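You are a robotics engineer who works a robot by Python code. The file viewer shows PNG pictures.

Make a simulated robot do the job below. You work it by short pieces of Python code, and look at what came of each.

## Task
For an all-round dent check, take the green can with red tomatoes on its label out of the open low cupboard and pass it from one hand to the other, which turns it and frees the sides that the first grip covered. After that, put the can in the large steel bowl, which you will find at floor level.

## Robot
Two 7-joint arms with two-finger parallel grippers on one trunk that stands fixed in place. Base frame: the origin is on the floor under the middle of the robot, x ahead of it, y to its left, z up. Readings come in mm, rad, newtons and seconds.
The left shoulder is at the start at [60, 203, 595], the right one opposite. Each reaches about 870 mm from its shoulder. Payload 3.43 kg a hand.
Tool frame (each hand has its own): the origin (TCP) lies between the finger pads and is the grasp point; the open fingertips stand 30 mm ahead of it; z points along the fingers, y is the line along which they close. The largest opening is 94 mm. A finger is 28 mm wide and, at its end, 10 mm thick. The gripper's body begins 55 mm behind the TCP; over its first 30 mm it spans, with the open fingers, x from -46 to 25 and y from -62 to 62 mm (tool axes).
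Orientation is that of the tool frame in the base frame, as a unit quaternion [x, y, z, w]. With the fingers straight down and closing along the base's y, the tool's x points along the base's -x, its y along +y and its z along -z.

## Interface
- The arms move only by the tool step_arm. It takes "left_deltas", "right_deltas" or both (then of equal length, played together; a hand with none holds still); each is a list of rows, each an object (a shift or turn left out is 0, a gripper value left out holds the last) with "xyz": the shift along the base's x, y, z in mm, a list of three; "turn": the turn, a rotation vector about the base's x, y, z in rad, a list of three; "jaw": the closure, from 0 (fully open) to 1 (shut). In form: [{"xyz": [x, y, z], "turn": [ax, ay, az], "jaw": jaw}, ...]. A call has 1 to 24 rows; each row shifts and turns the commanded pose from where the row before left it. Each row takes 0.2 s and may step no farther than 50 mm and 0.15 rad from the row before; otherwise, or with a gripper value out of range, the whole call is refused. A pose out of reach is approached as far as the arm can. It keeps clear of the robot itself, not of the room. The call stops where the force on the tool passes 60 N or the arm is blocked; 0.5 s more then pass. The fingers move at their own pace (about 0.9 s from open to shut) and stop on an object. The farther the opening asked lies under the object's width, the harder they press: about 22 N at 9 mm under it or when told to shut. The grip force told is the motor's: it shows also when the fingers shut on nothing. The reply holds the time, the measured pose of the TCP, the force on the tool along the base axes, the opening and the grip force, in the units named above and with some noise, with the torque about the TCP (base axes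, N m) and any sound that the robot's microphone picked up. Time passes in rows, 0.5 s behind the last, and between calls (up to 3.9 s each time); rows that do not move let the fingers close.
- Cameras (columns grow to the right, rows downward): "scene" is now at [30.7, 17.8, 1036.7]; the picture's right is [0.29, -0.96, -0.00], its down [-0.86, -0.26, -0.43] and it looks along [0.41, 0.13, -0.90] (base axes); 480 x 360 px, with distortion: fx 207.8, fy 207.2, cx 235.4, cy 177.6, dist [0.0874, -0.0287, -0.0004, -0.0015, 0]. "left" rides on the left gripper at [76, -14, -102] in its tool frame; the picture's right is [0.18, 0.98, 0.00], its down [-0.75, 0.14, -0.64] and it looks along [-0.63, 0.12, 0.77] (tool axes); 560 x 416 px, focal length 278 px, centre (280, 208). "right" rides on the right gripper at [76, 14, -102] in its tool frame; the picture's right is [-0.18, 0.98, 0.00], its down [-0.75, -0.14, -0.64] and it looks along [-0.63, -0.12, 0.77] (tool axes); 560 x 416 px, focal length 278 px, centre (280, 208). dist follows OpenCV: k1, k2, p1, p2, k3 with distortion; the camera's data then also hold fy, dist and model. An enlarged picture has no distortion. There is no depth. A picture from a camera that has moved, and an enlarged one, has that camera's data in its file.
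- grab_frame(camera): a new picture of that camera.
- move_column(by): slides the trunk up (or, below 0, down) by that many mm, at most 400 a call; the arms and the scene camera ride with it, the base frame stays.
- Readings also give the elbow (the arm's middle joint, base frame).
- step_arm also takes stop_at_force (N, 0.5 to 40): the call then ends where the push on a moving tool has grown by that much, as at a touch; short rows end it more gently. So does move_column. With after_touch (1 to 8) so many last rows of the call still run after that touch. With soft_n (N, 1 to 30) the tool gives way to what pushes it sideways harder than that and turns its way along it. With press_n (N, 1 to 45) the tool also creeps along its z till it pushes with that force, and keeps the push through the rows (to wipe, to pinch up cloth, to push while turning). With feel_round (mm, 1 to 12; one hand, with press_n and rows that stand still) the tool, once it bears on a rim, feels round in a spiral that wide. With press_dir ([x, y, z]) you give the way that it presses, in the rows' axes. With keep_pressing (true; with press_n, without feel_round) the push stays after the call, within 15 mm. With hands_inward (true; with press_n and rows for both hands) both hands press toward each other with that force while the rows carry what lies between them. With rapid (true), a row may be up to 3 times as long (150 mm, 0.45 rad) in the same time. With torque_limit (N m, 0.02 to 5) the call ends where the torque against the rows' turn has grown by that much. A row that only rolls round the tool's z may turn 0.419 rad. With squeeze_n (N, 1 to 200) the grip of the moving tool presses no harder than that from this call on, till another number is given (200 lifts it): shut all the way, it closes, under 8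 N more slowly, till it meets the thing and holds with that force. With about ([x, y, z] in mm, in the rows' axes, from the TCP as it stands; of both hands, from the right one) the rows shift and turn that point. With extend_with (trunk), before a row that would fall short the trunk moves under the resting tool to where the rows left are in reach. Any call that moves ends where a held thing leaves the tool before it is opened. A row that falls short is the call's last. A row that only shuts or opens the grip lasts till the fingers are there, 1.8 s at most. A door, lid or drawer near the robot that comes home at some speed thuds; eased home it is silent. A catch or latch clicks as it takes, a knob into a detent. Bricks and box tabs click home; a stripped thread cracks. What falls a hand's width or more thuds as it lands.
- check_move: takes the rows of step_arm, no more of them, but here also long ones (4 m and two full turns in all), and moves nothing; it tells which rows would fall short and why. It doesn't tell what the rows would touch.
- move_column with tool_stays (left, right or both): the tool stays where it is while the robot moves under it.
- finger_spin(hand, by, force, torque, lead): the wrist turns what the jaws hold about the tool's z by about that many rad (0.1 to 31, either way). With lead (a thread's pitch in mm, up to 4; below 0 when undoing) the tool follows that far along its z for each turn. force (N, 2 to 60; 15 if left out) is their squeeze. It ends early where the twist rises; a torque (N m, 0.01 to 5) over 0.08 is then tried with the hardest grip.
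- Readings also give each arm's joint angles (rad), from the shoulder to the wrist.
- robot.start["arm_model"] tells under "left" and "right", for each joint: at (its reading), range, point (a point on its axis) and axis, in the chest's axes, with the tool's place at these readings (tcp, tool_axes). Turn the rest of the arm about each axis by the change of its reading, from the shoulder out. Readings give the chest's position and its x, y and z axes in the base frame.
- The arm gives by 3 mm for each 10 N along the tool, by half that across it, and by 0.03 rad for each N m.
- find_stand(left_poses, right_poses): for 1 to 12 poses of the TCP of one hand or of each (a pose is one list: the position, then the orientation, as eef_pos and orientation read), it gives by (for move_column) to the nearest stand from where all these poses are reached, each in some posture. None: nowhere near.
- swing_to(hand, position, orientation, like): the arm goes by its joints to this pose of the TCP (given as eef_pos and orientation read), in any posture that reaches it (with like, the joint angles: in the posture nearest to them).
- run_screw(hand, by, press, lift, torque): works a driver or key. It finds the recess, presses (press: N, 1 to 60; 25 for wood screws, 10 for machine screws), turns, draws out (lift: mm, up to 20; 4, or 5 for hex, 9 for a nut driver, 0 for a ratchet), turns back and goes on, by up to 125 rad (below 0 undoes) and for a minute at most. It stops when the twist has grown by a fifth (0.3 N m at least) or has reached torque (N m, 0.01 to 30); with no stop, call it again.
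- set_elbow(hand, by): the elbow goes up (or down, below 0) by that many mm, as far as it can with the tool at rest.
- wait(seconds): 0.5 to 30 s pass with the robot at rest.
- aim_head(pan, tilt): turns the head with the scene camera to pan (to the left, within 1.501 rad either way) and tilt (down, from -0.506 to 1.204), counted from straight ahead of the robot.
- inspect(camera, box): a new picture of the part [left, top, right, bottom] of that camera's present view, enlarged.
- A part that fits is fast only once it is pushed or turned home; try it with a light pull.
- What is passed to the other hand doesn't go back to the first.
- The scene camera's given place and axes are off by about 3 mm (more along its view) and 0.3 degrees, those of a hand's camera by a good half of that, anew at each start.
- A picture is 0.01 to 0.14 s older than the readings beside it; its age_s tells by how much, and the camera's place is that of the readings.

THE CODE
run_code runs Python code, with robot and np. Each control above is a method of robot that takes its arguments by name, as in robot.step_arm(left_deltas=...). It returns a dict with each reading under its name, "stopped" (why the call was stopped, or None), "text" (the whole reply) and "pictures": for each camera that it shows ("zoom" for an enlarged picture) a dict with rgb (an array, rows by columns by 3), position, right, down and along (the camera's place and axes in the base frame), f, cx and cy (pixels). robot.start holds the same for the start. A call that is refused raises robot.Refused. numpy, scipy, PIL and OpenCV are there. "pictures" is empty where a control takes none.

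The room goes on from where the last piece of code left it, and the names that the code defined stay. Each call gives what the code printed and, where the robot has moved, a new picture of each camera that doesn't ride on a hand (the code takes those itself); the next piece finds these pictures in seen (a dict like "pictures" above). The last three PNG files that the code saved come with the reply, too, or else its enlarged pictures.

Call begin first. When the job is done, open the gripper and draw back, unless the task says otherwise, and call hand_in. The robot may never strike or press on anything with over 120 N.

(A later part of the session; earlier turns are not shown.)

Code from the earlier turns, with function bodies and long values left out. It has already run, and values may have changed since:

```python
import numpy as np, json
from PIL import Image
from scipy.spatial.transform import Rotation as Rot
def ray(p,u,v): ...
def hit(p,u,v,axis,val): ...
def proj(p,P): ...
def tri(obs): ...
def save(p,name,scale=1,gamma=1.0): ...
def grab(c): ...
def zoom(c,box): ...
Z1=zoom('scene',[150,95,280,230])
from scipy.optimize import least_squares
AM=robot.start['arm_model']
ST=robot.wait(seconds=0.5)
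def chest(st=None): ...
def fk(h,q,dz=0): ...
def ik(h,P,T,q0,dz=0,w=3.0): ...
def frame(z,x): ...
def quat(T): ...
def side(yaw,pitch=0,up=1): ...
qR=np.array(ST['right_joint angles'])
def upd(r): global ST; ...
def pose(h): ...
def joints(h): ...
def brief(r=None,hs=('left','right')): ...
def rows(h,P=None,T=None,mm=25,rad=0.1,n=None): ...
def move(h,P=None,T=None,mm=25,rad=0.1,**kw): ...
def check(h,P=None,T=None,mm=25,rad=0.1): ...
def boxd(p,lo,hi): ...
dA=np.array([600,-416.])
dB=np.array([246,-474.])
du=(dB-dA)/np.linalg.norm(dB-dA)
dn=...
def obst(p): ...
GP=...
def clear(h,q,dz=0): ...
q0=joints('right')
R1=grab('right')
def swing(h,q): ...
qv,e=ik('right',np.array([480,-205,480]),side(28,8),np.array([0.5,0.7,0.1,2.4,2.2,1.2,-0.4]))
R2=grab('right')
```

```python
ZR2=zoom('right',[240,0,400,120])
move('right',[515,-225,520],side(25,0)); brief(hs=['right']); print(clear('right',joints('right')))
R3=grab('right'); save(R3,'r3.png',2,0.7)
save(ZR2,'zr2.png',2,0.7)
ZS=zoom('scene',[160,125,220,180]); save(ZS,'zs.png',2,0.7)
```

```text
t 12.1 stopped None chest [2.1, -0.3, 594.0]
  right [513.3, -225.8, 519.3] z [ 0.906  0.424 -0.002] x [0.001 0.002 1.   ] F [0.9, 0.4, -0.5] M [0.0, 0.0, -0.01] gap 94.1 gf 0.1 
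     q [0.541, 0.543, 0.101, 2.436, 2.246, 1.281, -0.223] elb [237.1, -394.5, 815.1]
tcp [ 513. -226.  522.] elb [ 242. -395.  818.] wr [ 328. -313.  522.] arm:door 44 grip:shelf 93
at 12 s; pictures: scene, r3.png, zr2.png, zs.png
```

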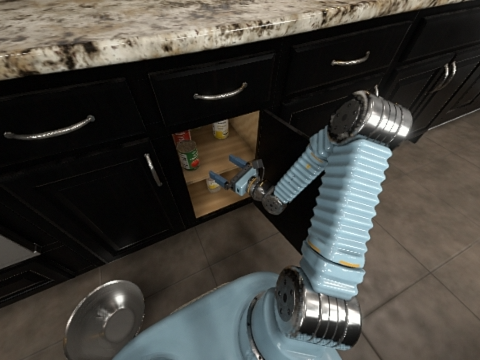

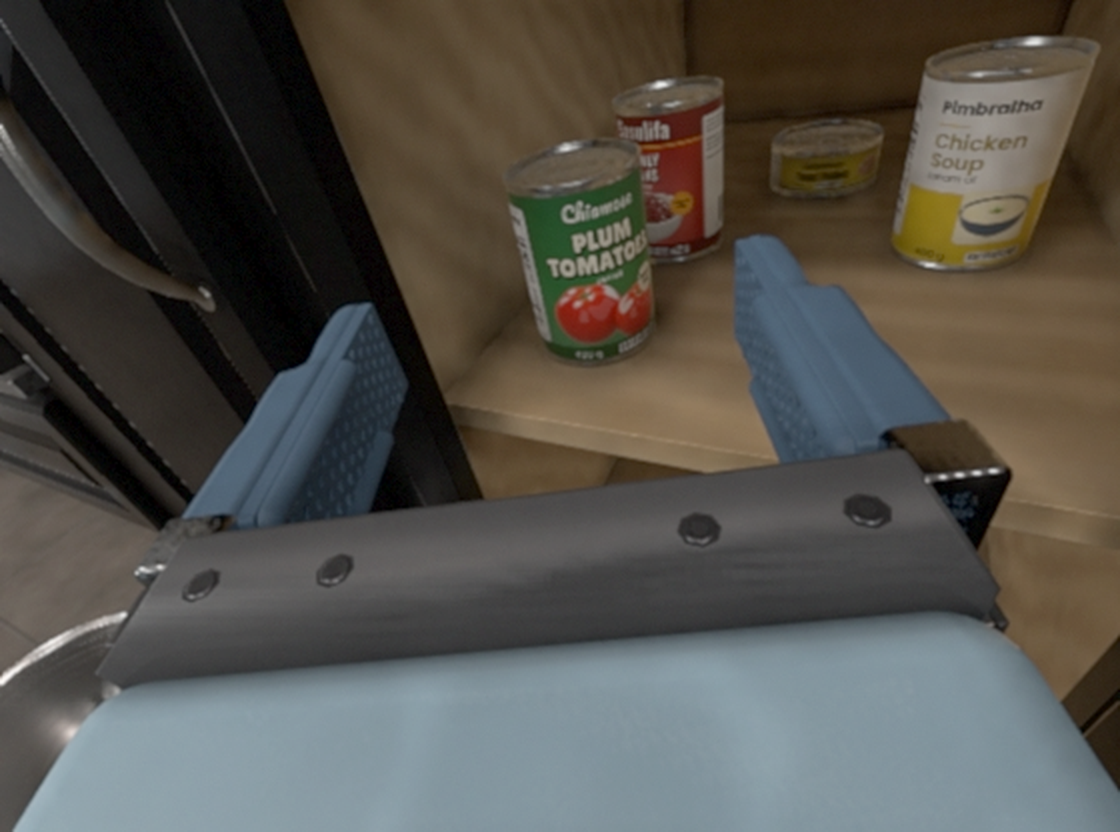

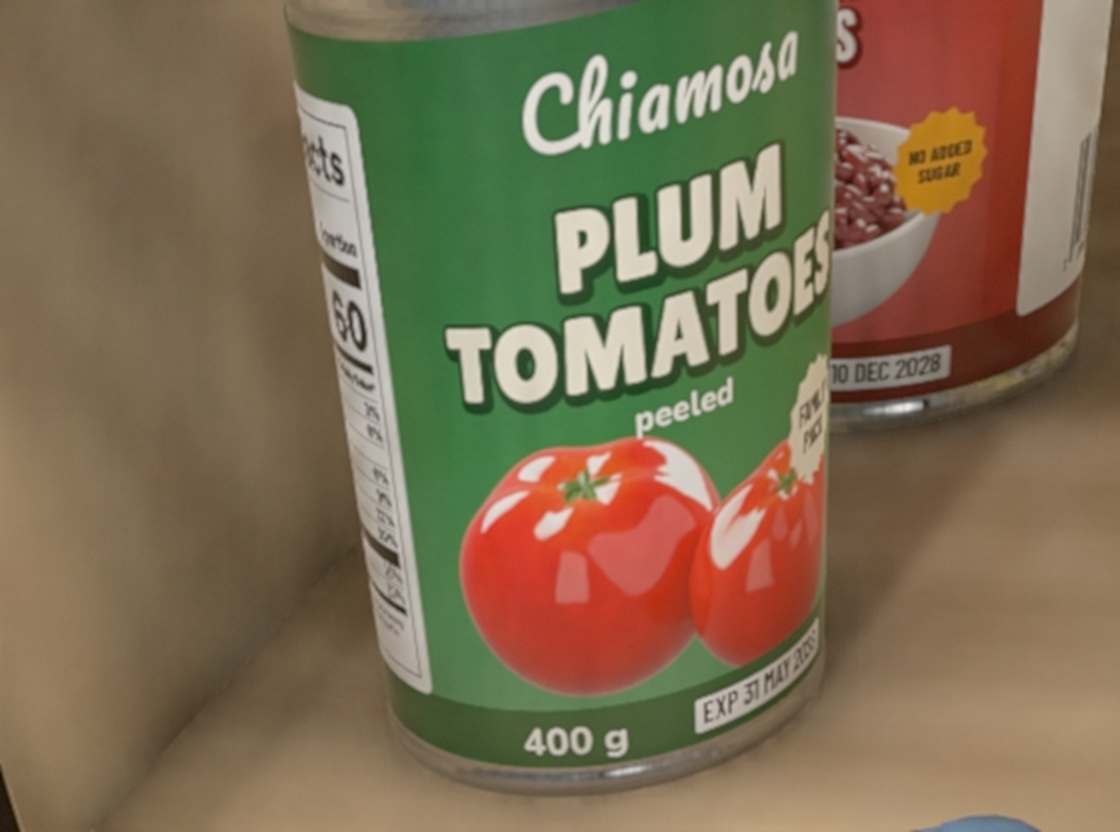

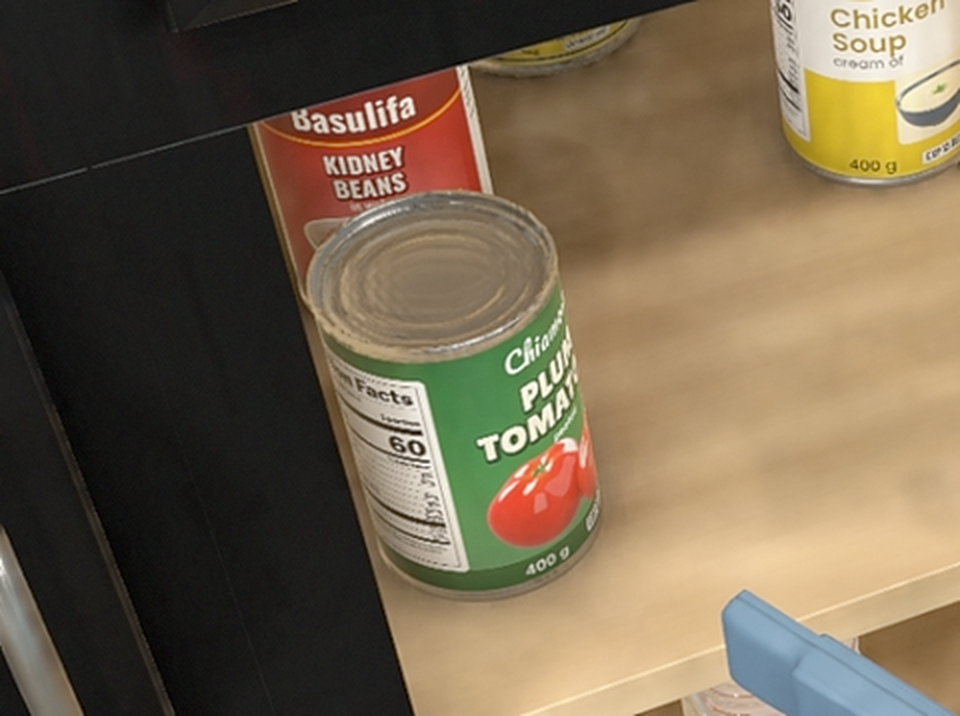

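```python
def H(pts): return [((u-0.5)/2,(v-0.5)/2) for u,v in pts]
print('calyx',tri([(ZS,539/2,468/2),(ZR2,583/2,486/2),(R3,590/2,295/2)]))
print('400',tri([(ZS,541/2,567/2),(ZR2,561/2,742/2),(R3,586/2,355/2)]))
obs=[(ZS,1,H([(305,290),(320,245),(370,206),(440,190),(510,203),(549,235),(558,268)])),
     (ZS,0,H([(400,574),(440,595),(480,599),(540,586),(585,553)])),
     (ZR2,0,H([(400,750),(450,781),(540,795),(640,787),(740,755),(805,710)])),
     (R3,1,H([(503,180),(520,160),(560,143),(600,138),(630,142)])),
     (R3,0,H([(555,356),(590,365),(625,357),(650,338)])),
     (R1,0,H([(680,434),(710,422),(738,430)]))]
def circ_res(p,c,r,pts):
    a=np.linspace(0,2*np.pi,720);C=np.c_[c[0]+r*np.cos(a),c[1]+r*np.sin(a),np.full(720,c[2])]
    uv=np.array([proj(p,x) for x in C]) if 'dist' in p else None
    if uv is None:
        D=C-p['position'];dep=D@p['along'];uv=np.c_[p['cx']+p['f']*(D@p['right'])/dep,p['cy']+p['f']*(D@p['down'])/dep]
    dist=np.linalg.norm(np.array(c)-p['position'])
    out=[]
    for q in pts:
        i=np.argmin(np.linalg.norm(uv-q,axis=1));t=uv[(i+1)%720]-uv[i-1];t/=np.linalg.norm(t)
        out.append((t[0]*(q[1]-uv[i][1])-t[1]*(q[0]-uv[i][0]))*dist/p['f'])
    return out
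def f(x):
    return np.concatenate([circ_res(p,[x[0],x[1],x[2]+k*x[3]],x[4],pts) for p,k,pts in obs])
s=least_squares(f,[680,-136,420,110,37],diff_step=1e-3);print(s.x,np.abs(s.fun).round(1))
CAN=s.x
zs=CAN[2]
print('shelf edge',hit(R3,450/2,405/2,2,zs),hit(R3,1100/2,510/2,2,zs),hit(R2,497/2,268/2,2,zs),hit(R2,1100/2,347/2,2,zs),hit(ZS,560/2,710/2,2,zs))
print('wall',hit(R3,480/2,360/2,2,zs),hit(R2,540/2,205/2,2,zs))
print('red base',hit(R3,680/2,263/2,2,zs),hit(R3,721/2,245/2,2,zs),'red top',hit(R3,669/2,93/2,2,zs+110))
# frame edge as vertical line: intersect plan rays
def plan(obs):
    A=np.zeros((2,2));b=np.zeros(2)
    for p,u,v in obs:
        o,d=ray(p,u/2,v/2);d=d[:2]/np.linalg.norm(d[:2]);M=np.eye(2)-np.outer(d,d);A+=M;b+=M@o[:2]
    return np.linalg.solve(A,b)
print('frame back edge',plan([(R3,285,0),(R3,480,495),(R2,410,0),(R2,560,488),(ZS,250,130),(ZS,412,714)]))
print('frame front edge',plan([(R3,210,0),(R3,315,290),(R2,302,5),(R2,505,470),(ZS,250,130),(ZS,412,714)]))
print('handle lower',tri([(R3,204/2,297/2),(R2,232/2,130/2),(R1,928/2,371/2),(Z1,187/2,472/2)]))
```

```text
calyx (array([ 673.768, -152.803,  450.004]), [0.2, 1.1, 1.1])
400 (array([ 669.909, -146.505,  411.524]), [0.5, 0.2, 0.3])
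[ 698.915 -139.6    406.828  117.383   35.138] [5.  0.2 2.2 3.4 3.7 0.7 3.5 1.  0.5 1.3 1.6 1.3 0.2 0.8 1.1 1.8 2.8 4.1 9.7 2.6 9.9 6.2 4.  3.5 1.5 0.8 0.9 0.3 2.7 2.8]
shelf edge [614.157 -81.41  406.828] [ 617.088 -374.715  406.828] [613.604 -84.603 406.828] [ 615.89  -341.026  406.828] [ 611.95  -132.621  406.828]
wall [659.197 -75.016 406.828] [679.297 -76.684 406.828]
red base [ 800.224 -166.763  406.828] [ 831.019 -189.633  406.828] red top [ 811.482 -161.704  516.828]
frame back edge [605.225 -87.911]
frame front edge [567.313 -84.017]
handle lower (array([565.333,  -1.8  , 499.764]), [1.6, 0.7, 1.8, 1.7])
at 12 s; pictures: none, as the robot has not moved
```

```python
def cres(p,c,r,pts):
    out=[]
    for u,v in pts:
        X=hit(p,u,v,2,c[2]); o,d=ray(p,u,v)
        n=(X[:2]-c[:2]);L=np.linalg.norm(n);n=n/L
        t=np.array([-n[1],n[0],0]);m=np.cross(d,t);m/=np.linalg.norm(m)
        out.append((L-r)*abs(m[:2]@n))
    return out
def f(x):
    return np.concatenate([cres(p,np.array([x[0],x[1],x[2]+k*x[3]]),x[4],pts) for p,k,pts in obs])
s=least_squares(f,[705,-140,405,110,37]);print(s.x,s.fun.round(1))
CAN=s.x
from PIL import ImageDraw
def overlay(p,curves,name,scale=2,gamma=0.7):
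    save(p,name,scale,gamma);im=Image.open(name);dr=ImageDraw.Draw(im)
    for C in curves:
        uv=[tuple(proj(p,x)*scale+(scale-1)/2) for x in C]; dr.line(uv,fill=(255,0,255),width=1)
    im.save(name)
def circ(c,r): a=np.linspace(0,2*np.pi,60);return np.c_[c[0]+r*np.cos(a),c[1]+r*np.sin(a),np.full(60,c[2])]
cv=[circ([CAN[0],CAN[1],CAN[2]+k*CAN[3]],CAN[4]) for k in(0,1)]
cv.append(np.linspace([605,-88,400],[605,-88,650],10))
overlay(R3,cv,'o1.png');overlay(ZS,cv,'o2.png')
```

```text
[ 707.214 -139.059  403.487  108.058   37.697] [ 0.8  0.4  0.7  0.4 -0.2 -0.2  0.8 -0.9 -0.2  0.   0.5  0.5  1.2  1.3  1.   1.   1.   0.8  0.7 -0.3  0.9  0.2 -1.2 -1.7 -0.9 -1.5 -2.5  1.  -0.5 -1.9]
at 12 s; pictures: o1.png, o2.png
```

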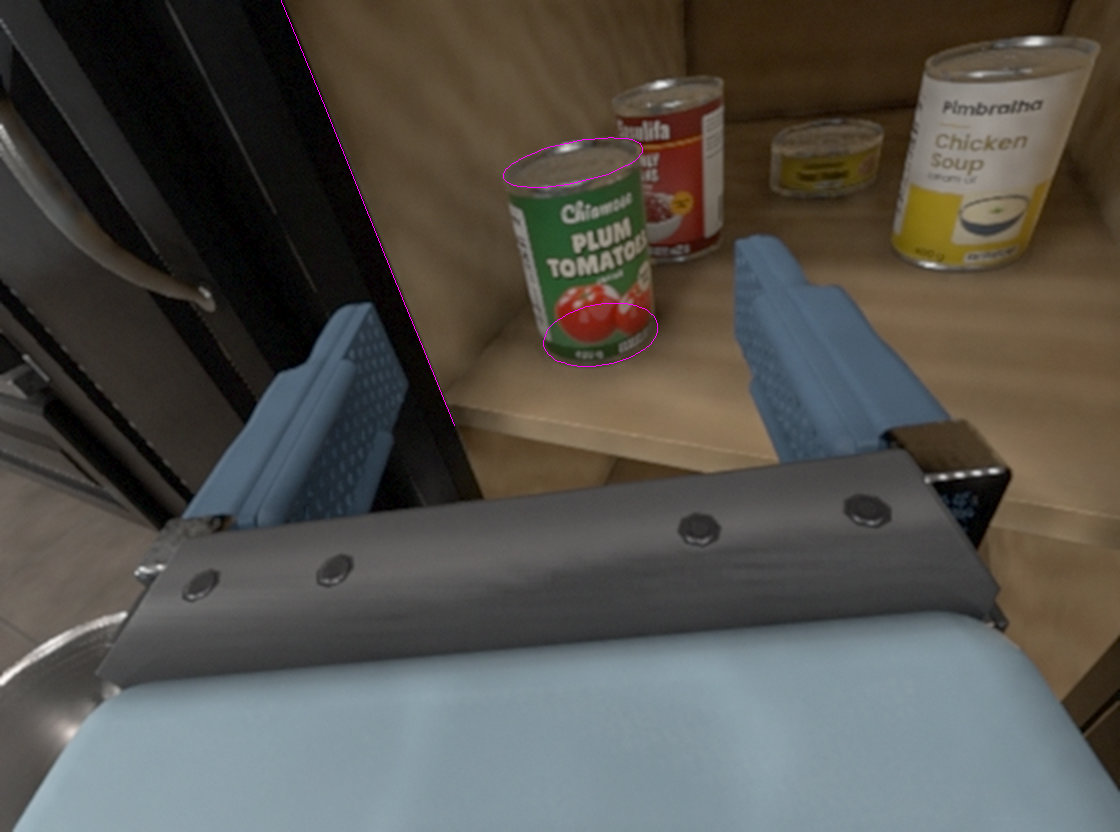

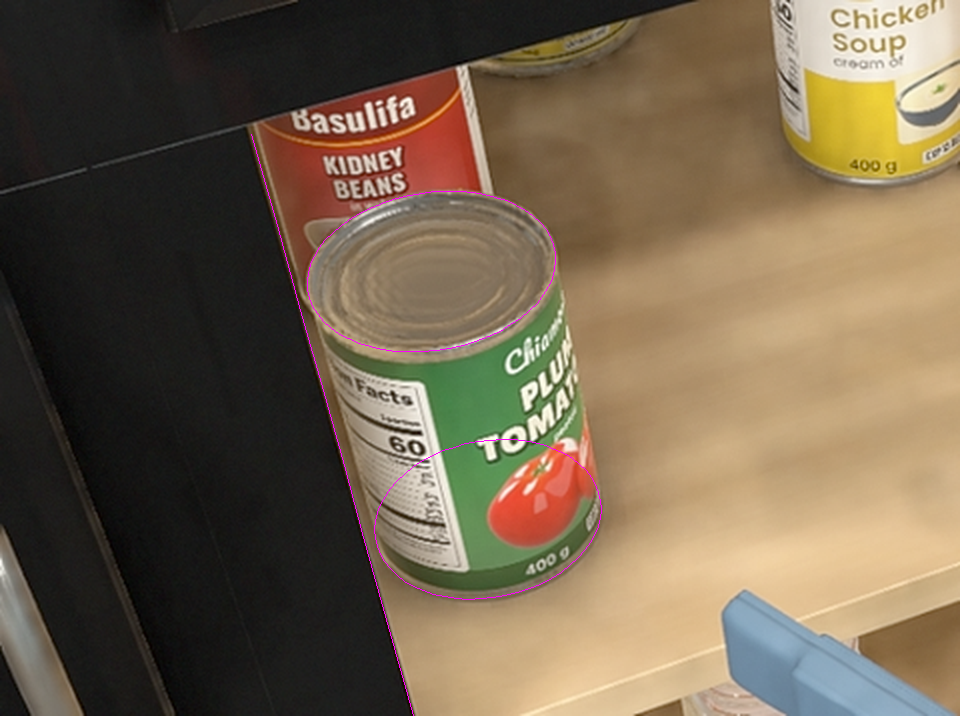

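```python
TG=side(25,0); ax=TG[:,2]
G=np.array([CAN[0],CAN[1],461.])-12*ax
PRE=G-95*ax
print(G,PRE)
check('right',PRE,TG)
r=move('right',PRE,TG,mm=15); brief(hs=['right']); print(clear('right',joints('right')))
R4=grab('right'); 
cv=[circ([CAN[0],CAN[1],CAN[2]+k*CAN[3]],CAN[4]) for k in(0,1)]
cv.append(np.linspace([605,-88,400],[605,-88,550],10)); cv.append(np.linspace([620,-74,403.5],[850,-74,403.5],10))
overlay(R4,cv,'o1.png')
ZR4=zoom('right',[130,30,400,230]); save(ZR4,'zr4.png',2,0.6)
```

```text
[ 696.338 -144.13   461.   ] [ 610.239 -184.279  461.   ]
every row is in reach
t 14.3 stopped None chest [2.3, -0.3, 594.4]
  right [611.3, -181.5, 461.5] z [0.908 0.42  0.001] x [-0.001 -0.     1.   ] F [-0.4, 0.3, 0.0] M [0.02, 0.03, -0.01] gap 94.1 gf 0.1 
     q [0.428, 0.852, 0.166, 2.096, 2.389, 1.197, -0.276] elb [318.5, -376.8, 743.2]
tcp [ 612. -182.  463.] elb [ 320. -376.  744.] wr [ 426. -268.  463.] arm:shelf 37 grip:shelf 17
at 15 s; pictures: scene, o1.png, zr4.png
```

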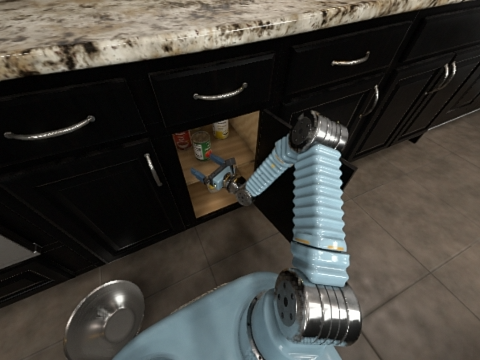

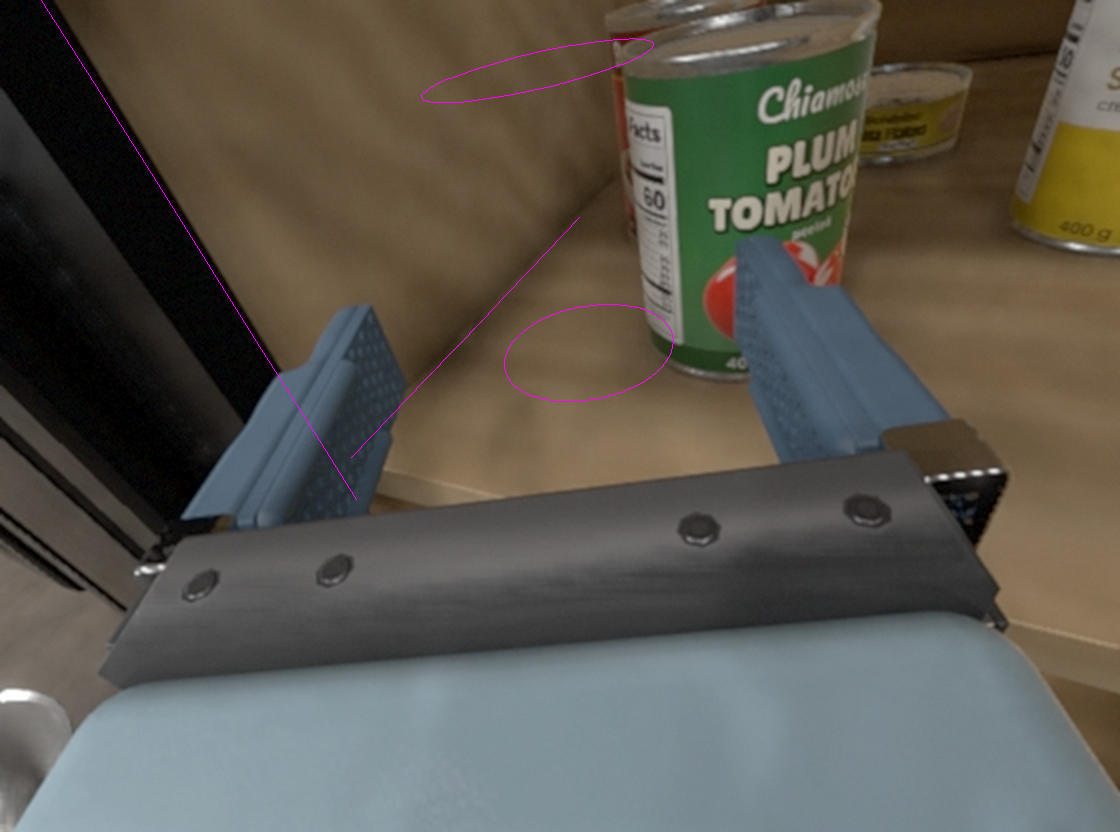

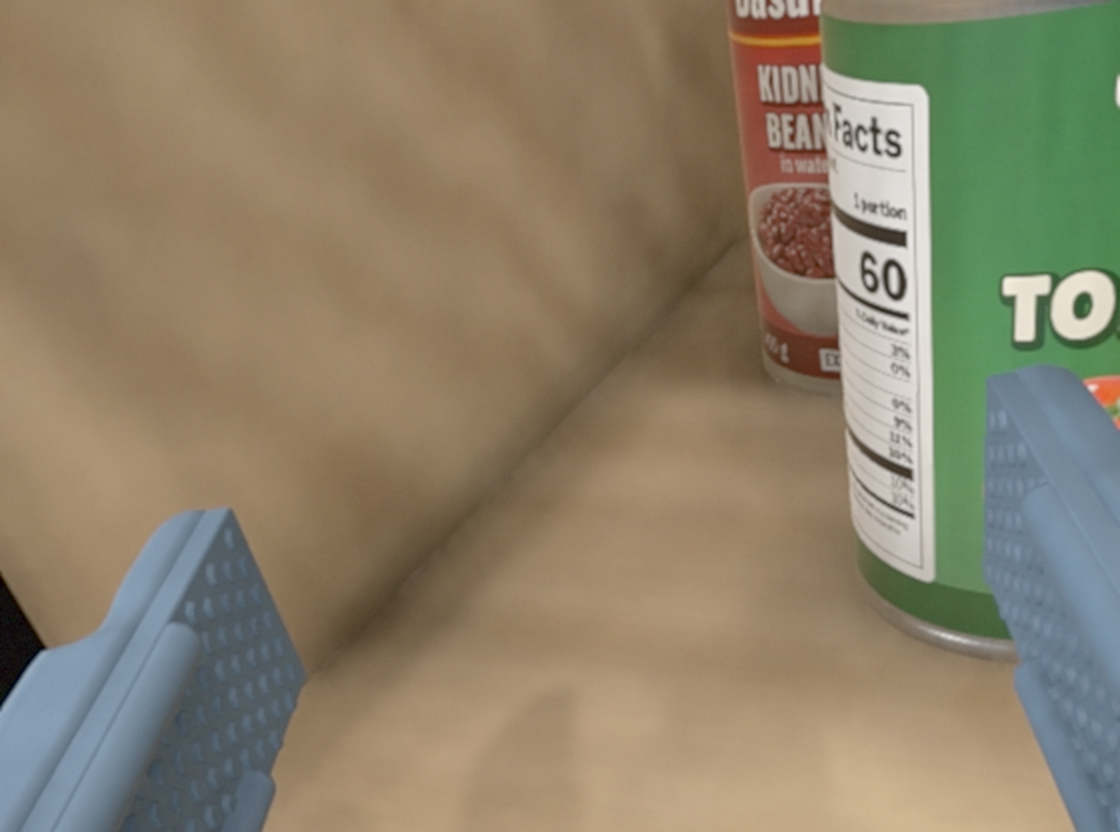

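```python
print(r['text'])
ZSa=zoom('scene',[165,115,235,180])
upd(robot.wait(seconds=2))
ZS2=zoom('scene',[165,115,235,180]); save(ZS2,'zs2.png',2,0.7)
print('change',np.abs(ZSa['rgb'].astype(float)-ZS2['rgb']).mean())
R5=grab('right'); save(R5,'r5.png',2,0.7)
ZR5=zoom('right',[250,0,500,200]); save(ZR5,'zr5.png',2,0.7)
```

```text
time_s: 14.3
left_eef_pos: [469.5, 358.0, 681.8]
left_orientation: [0.0, 1.0, 0.0, -0.001]
left_ft_force: [0.3, 0.2, -0.3]
left_wrist_torque: [0.01, 0.0, -0.04]
left_finger_gap: 94.2
left_gripper_force: 0.0
left_joint angles: [0.119, 0.164, 0.007, 1.534, -0.354, 1.412, -0.061]
left_elbow: [151.3, 326.0, 904.2]
right_eef_pos: [611.3, -181.5, 461.5]
right_orientation: [0.69, 0.152, 0.691, -0.152]
right_ft_force: [-0.4, 0.3, 0.0]
right_wrist_torque: [0.02, 0.03, -0.01]
right_finger_gap: 94.1
right_gripper_force: 0.1
right_joint angles: [0.428, 0.852, 0.166, 2.096, 2.389, 1.197, -0.276]
right_elbow: [318.5, -376.8, 743.2]
right joints allow a turn about the tool's z of: [4.712, -3.491]
trunk travel left (down, up): [-150.0, 100.0]
chest position: [2.3, -0.3, 594.4]
chest axes: [[1.0, -0.0001, -0.0026], [0.0001, 1.0, -0.0001], [0.0026, 0.0001, 1.0]]
head pan, tilt: [-0.45, 0.852]
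change 2.5508360490378648
at 17 s; pictures: scene, zs2.png, r5.png, zr5.png
```

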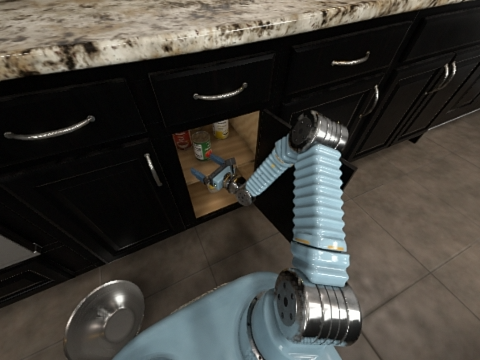

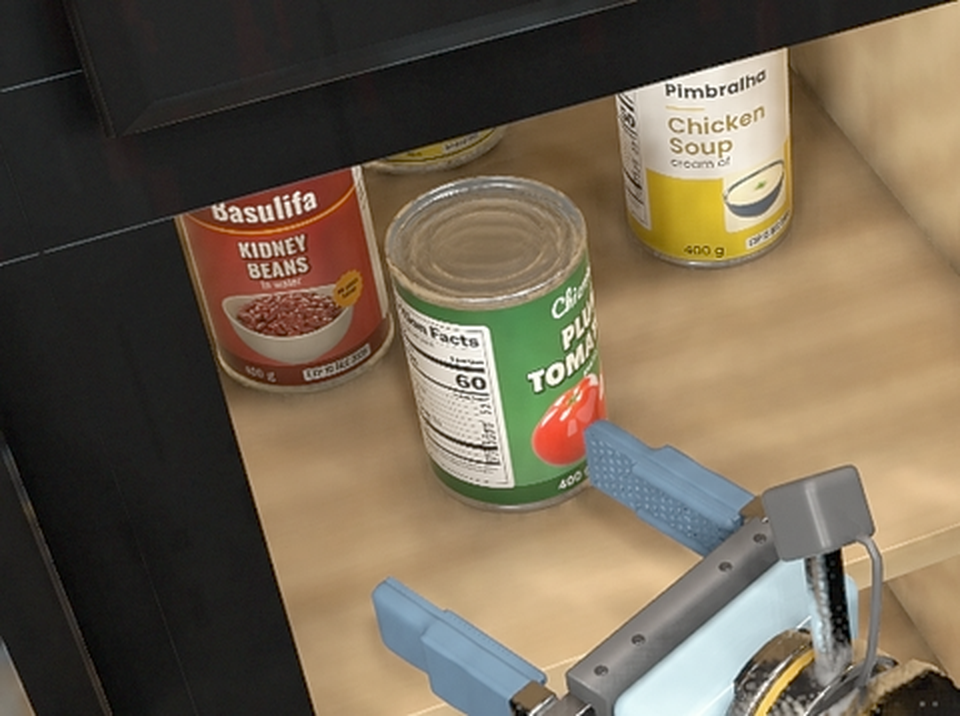

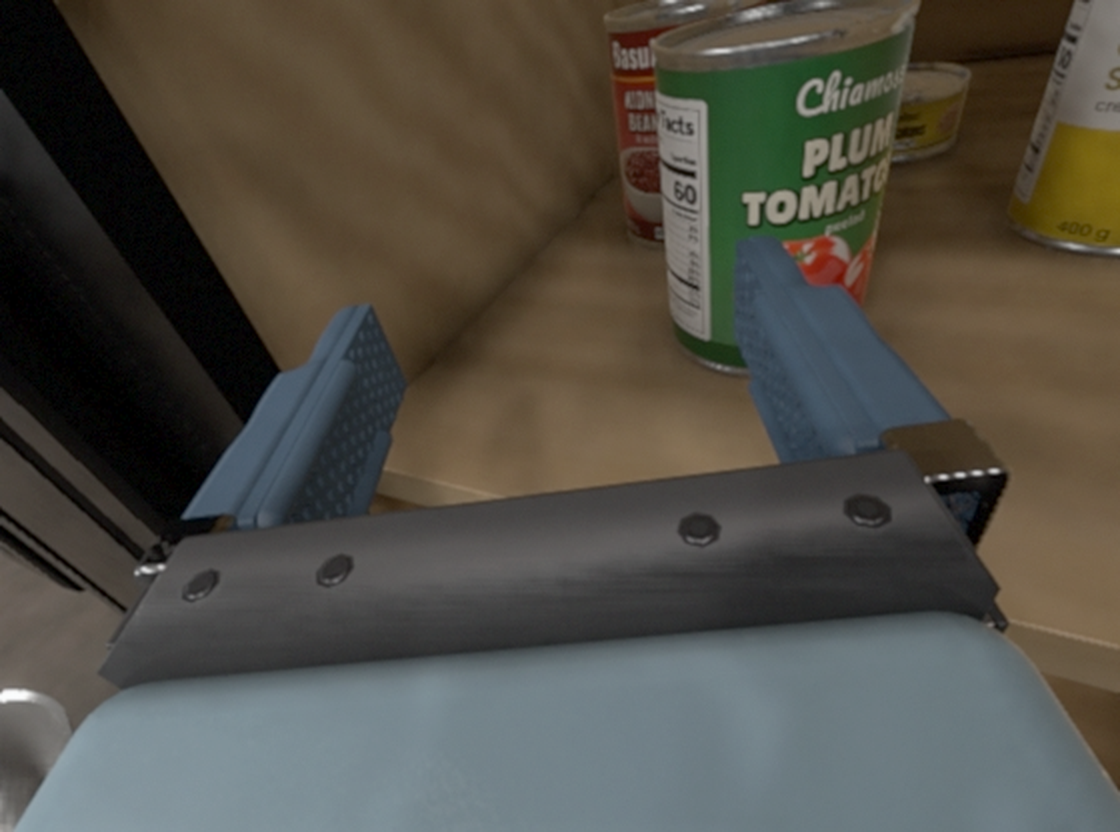

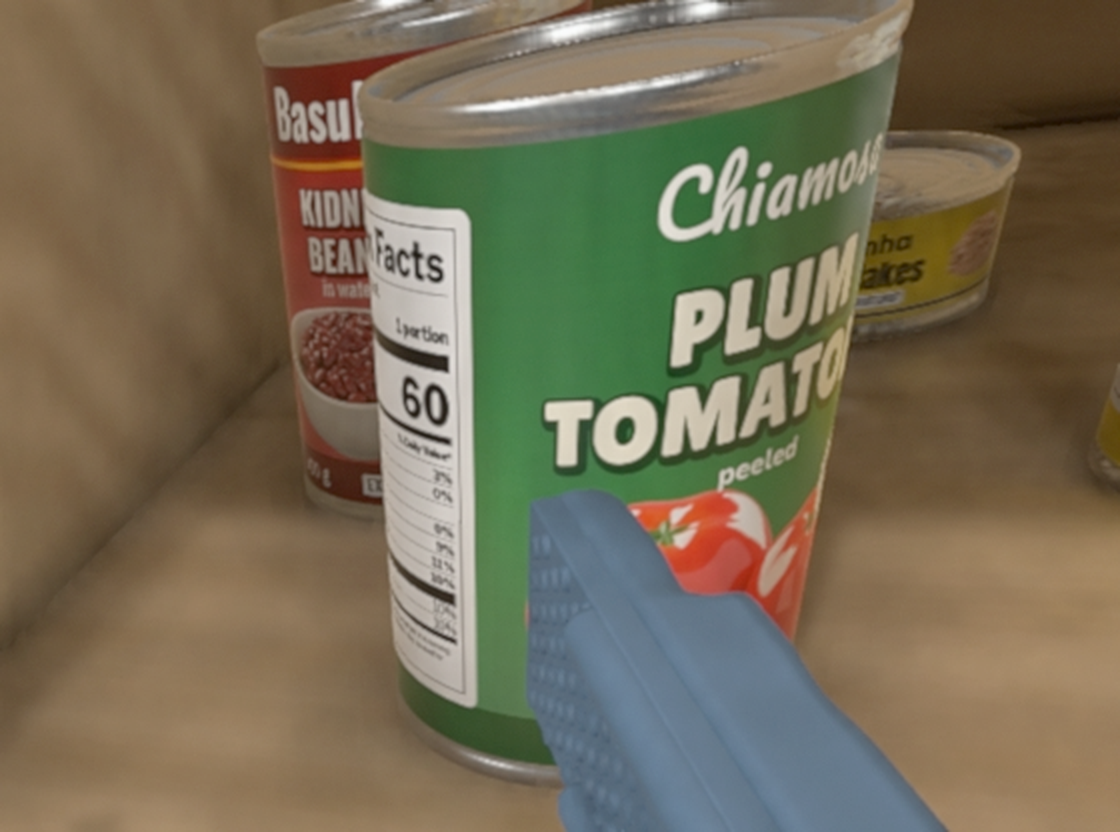

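```python
obs=[(ZS2,1,H([(385,240),(398,206),(440,183),(490,176),(545,186),(578,210),(588,238)])),
     (ZS2,0,H([(445,491),(475,508),(512,513),(555,505)])),
     (ZR5,0,H([(405,722),(440,757),(490,779),(545,787)])),
     (ZR5,1,H([(361,95),(385,70),(450,45),(550,20),(660,2)]))]
s=least_squares(f,[730,-200,405,110,37]);print(s.x,s.fun.round(1))
s2=least_squares(lambda x:f(np.r_[x,CAN[2:]]),[730,-200]);print(s2.x,s2.fun.round(1))
print('calyx',tri([(ZS2,578/2,397/2),(ZR5,668/2,533/2)]))
CAN0=CAN.copy(); CAN=np.r_[s2.x,CAN[2:]]
def cancurves(C): return [circ([C[0],C[1],C[2]+k*C[3]],C[4]) for k in(0,1)]
print('soup',hit(ZS2,715/2,268/2,2,CAN[2]),'red',hit(ZS2,290/2,394/2,2,CAN[2]))
TG=side(20,0); ax=TG[:,2]
G=np.array([CAN[0],CAN[1],461.])-12*ax
PRE=G-100*ax; print(G,PRE)
q,e=ik('right',PRE,TG,joints('right'));print(q,clear('right',q))
q,e=ik('right',G,TG,q);print(q,clear('right',q))
```

```text
[ 739.87  -209.328  401.011  109.434   38.632] [-0.9  1.4  0.9 -0.  -0.6 -0.6  0.5 -1.7 -1.1 -0.8 -0.7  1.1  1.4  1.3  0.5  0.2  0.1  0.1 -0.1 -0.6]
[ 737.206 -208.736] [ 0.3  2.6  2.1  1.2  0.6  0.4  1.  -1.  -0.5 -0.3 -0.2  1.1  1.8  1.9  1.4  0.4 -0.9 -0.7 -0.8 -1.3]
calyx (array([ 701.399, -225.9  ,  452.484]), [1.5, 1.5])
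soup [ 810.67  -329.282  403.487] red [ 811.173 -133.745  403.487]
[ 725.929 -212.84   461.   ] [ 631.96  -247.042  461.   ]
[ 0.497  0.837  0.135  2.006  2.354  1.166 -0.189] tcp [ 632. -247.  461.] elb [ 309. -393.  742.] wr [ 439. -317.  461.] arm:door 16 grip:shelf 4
[ 0.378  0.984  0.175  1.671  2.422  0.977 -0.127] tcp [ 726. -213.  461.] elb [ 348. -358.  709.] wr [ 533. -283.  461.] arm:shelf -18 grip:shelf 0
at 17 s; pictures: none, as the robot has not moved
```

```python
_ob=obst
def obst(p):
    d=_ob(p); d['shelf']=boxd(np.atleast_2d(p),[615,-420,385],[1200,-60,404]); return d
TG=side(15,0); ax=TG[:,2]
G=np.array([738.,-209,461.])-12*ax
PRE=G-100*ax; print(G,PRE)
q,e=ik('right',PRE,TG,joints('right'));print(q,clear('right',q))
q,e=ik('right',G,TG,q);print(q,clear('right',q))
r=move('right',PRE,TG,mm=12,rad=0.05); brief(hs=['right']); print(clear('right',joints('right')))
upd(robot.wait(seconds=1))
R6=grab('right'); overlay(R6,cancurves(CAN),'o1.png')
ZS3=zoom('scene',[165,115,235,180]); overlay(ZS3,cancurves(CAN),'o2.png')
```

```text
[ 726.409 -212.106  461.   ] [ 629.816 -237.988  461.   ]
[ 0.465  0.846  0.155  2.057  2.507  1.217 -0.289] tcp [ 630. -238.  461.] elb [ 315. -385.  742.] wr [ 432. -291.  461.] arm:door 31 grip:shelf 25
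[ 0.36   0.986  0.189  1.704  2.568  1.009 -0.233] tcp [ 726. -212.  461.] elb [ 350. -353.  710.] wr [ 528. -265.  461.] arm:shelf 2 grip:shelf 11
t 18.0 stopped None chest [2.3, -0.3, 594.4]
  right [631.6, -239.0, 460.6] z [ 0.965  0.262 -0.003] x [ 0.003 -0.001  1.   ] F [0.6, 0.5, 0.4] M [-0.02, 0.0, 0.02] gap 94.1 gf 0.1 
     q [0.466, 0.843, 0.154, 2.051, 2.503, 1.21, -0.281] elb [315.0, -384.0, 743.7]
tcp [ 631. -239.  462.] elb [ 314. -386.  743.] wr [ 434. -293.  462.] arm:door 30 grip:shelf 24
at 19 s; pictures: scene, o1.png, o2.png
```

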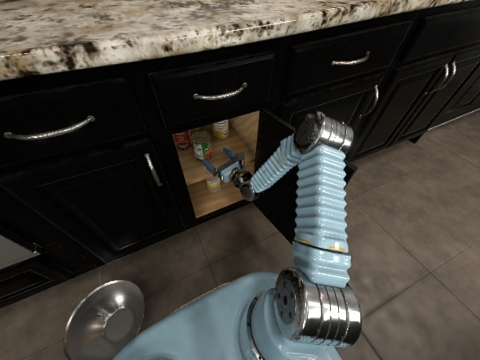

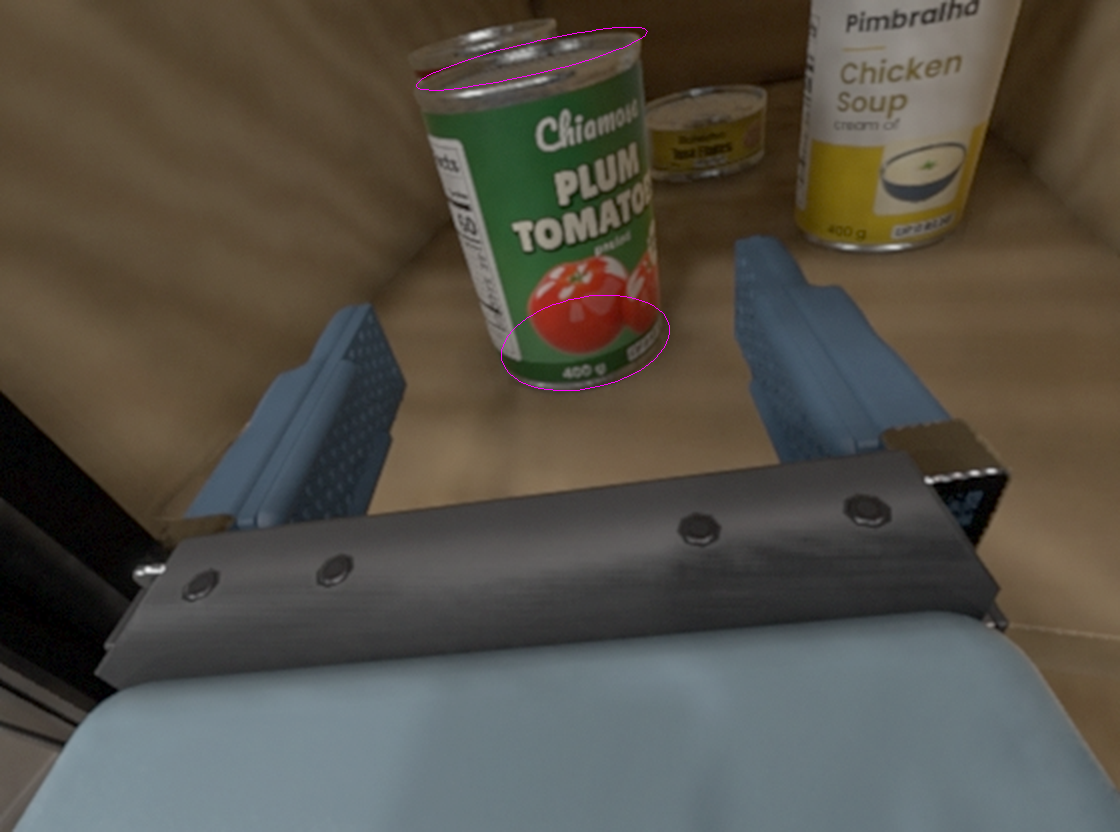

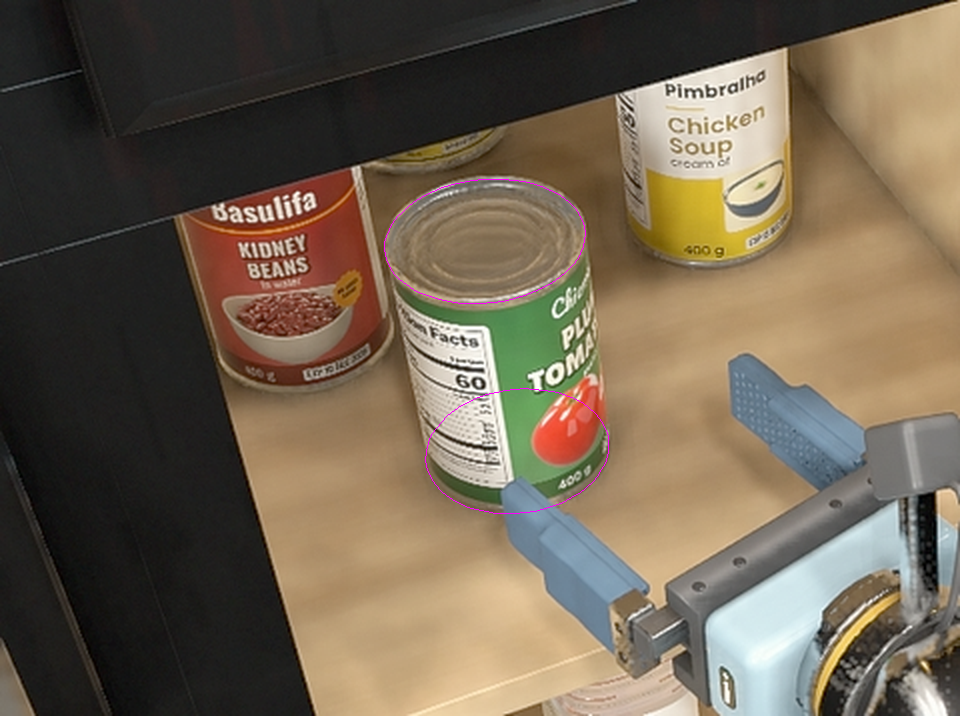

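```python
G=np.array([738.,-207.8,460.5])-12*ax
r=move('right',G,TG,mm=8,stop_at_force=6); brief(hs=['right'])
R7=grab('right'); overlay(R7,cancurves(CAN),'o1.png')
ZS4=zoom('scene',[165,115,235,180]); overlay(ZS4,cancurves(CAN),'o2.png')
```

```text
t 23.3 stopped None chest [1.1, -0.6, 593.2]
  right [724.1, -209.0, 461.2] z [0.965 0.262 0.009] x [-0.008 -0.005  1.   ] F [-0.4, 0.5, -0.5] M [0.0, 0.03, 0.02] gap 94.1 gf 0.1 
     q [0.36, 0.981, 0.19, 1.71, 2.567, 1.019, -0.232] elb [348.8, -355.1, 713.1]
at 23 s; pictures: scene, o1.png, o2.png
```

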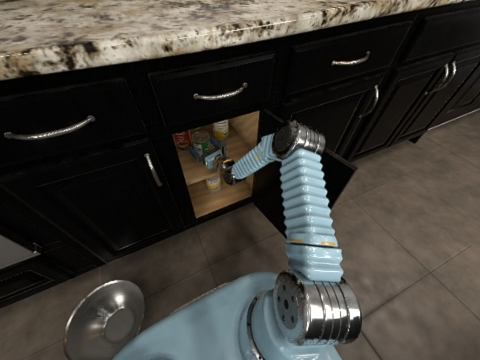

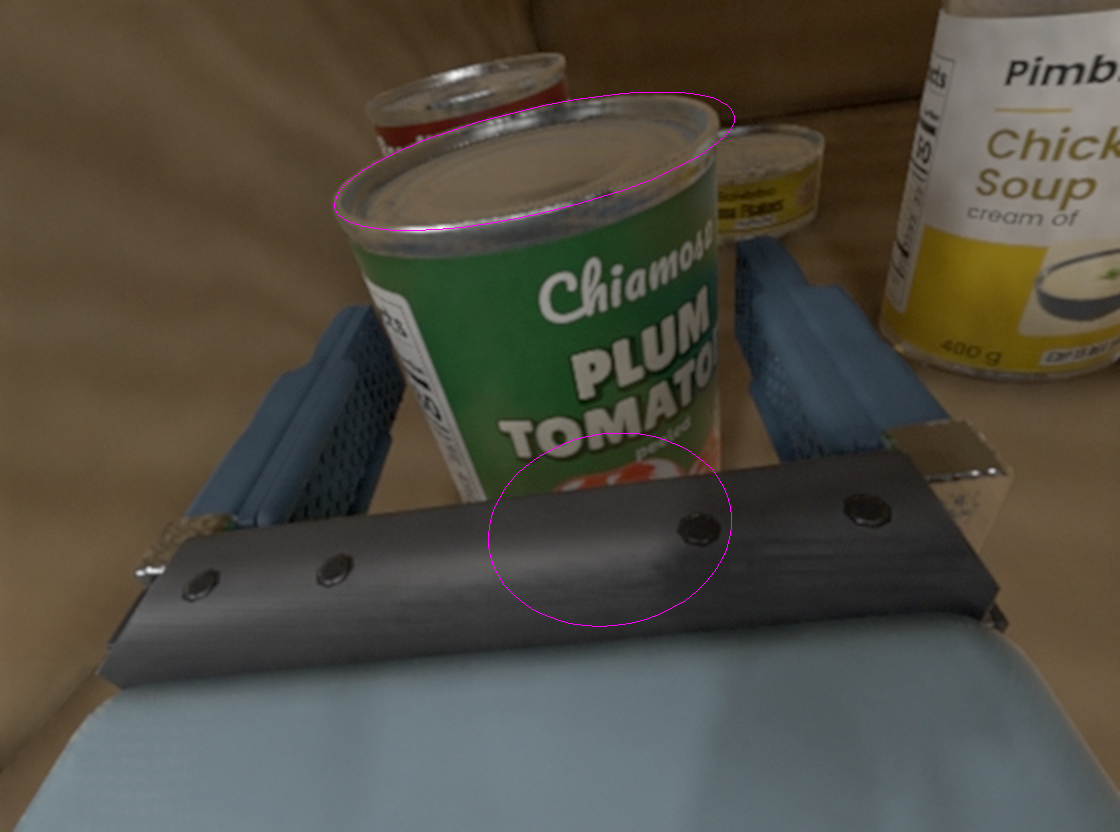

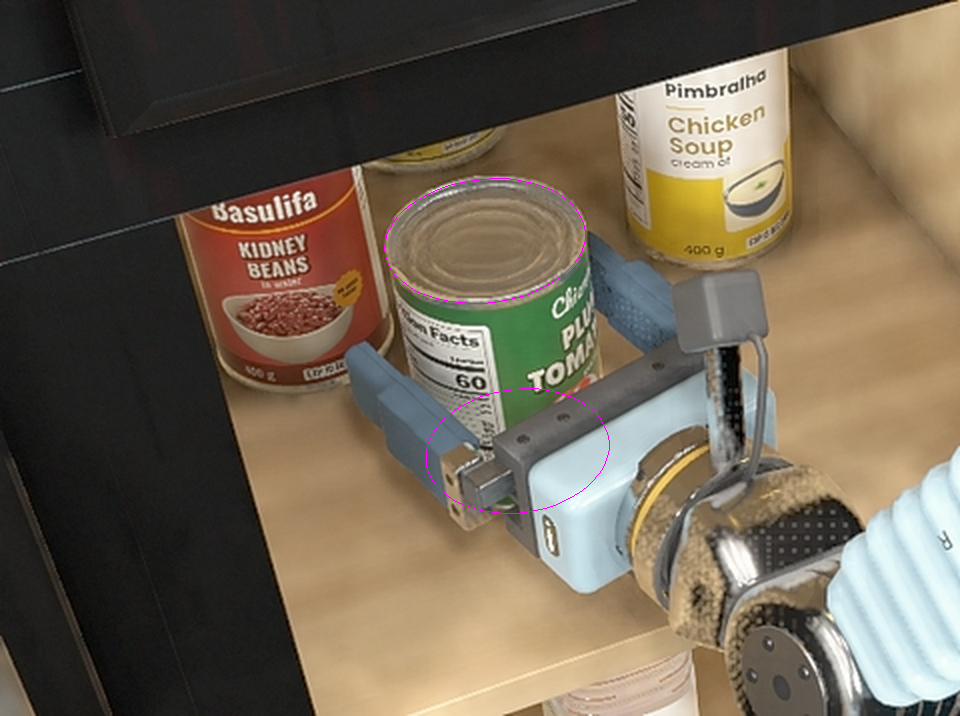

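```python
upd(robot.step_arm(right_deltas=[{'xyz':(3*ax).tolist()},{}]))
upd(robot.step_arm(right_deltas=[{'jaw':1.0},{},{}])); brief(hs=['right'])
PG,TGm=pose('right')
if 65<ST['right_finger_gap']<80:
    upd(robot.step_arm(right_deltas=[{'xyz':[0,0,5]}]*4+[{}]*3)); brief(hs=['right'])
R8=grab('right'); save(R8,'r8.png',2,0.7)
ZS5=zoom('scene',[165,115,235,180]); save(ZS5,'zs5.png',2,0.7)
```

```text
t 25.2 stopped None chest [0.9, -0.6, 593.2]
  right [728.7, -210.3, 462.1] z [0.966 0.259 0.009] x [-0.008 -0.005  1.   ] F [-0.2, -0.7, 2.1] M [0.13, 0.09, 0.04] gap 76.8 gf 21.7 
     q [0.356, 0.986, 0.19, 1.696, 2.566, 1.011, -0.227] elb [348.1, -352.4, 712.0]
t 26.7 stopped None chest [1.3, -0.7, 593.2]
  right [729.6, -209.7, 480.3] z [0.965 0.261 0.011] x [-0.011 -0.001  1.   ] F [0.9, 0.3, -5.1] M [-0.06, 0.05, 0.02] gap 76.8 gf 21.5 
     q [0.347, 0.944, 0.197, 1.716, 2.581, 0.988, -0.225] elb [345.1, -350.2, 725.9]
at 27 s; pictures: scene, r8.png, zs5.png
```

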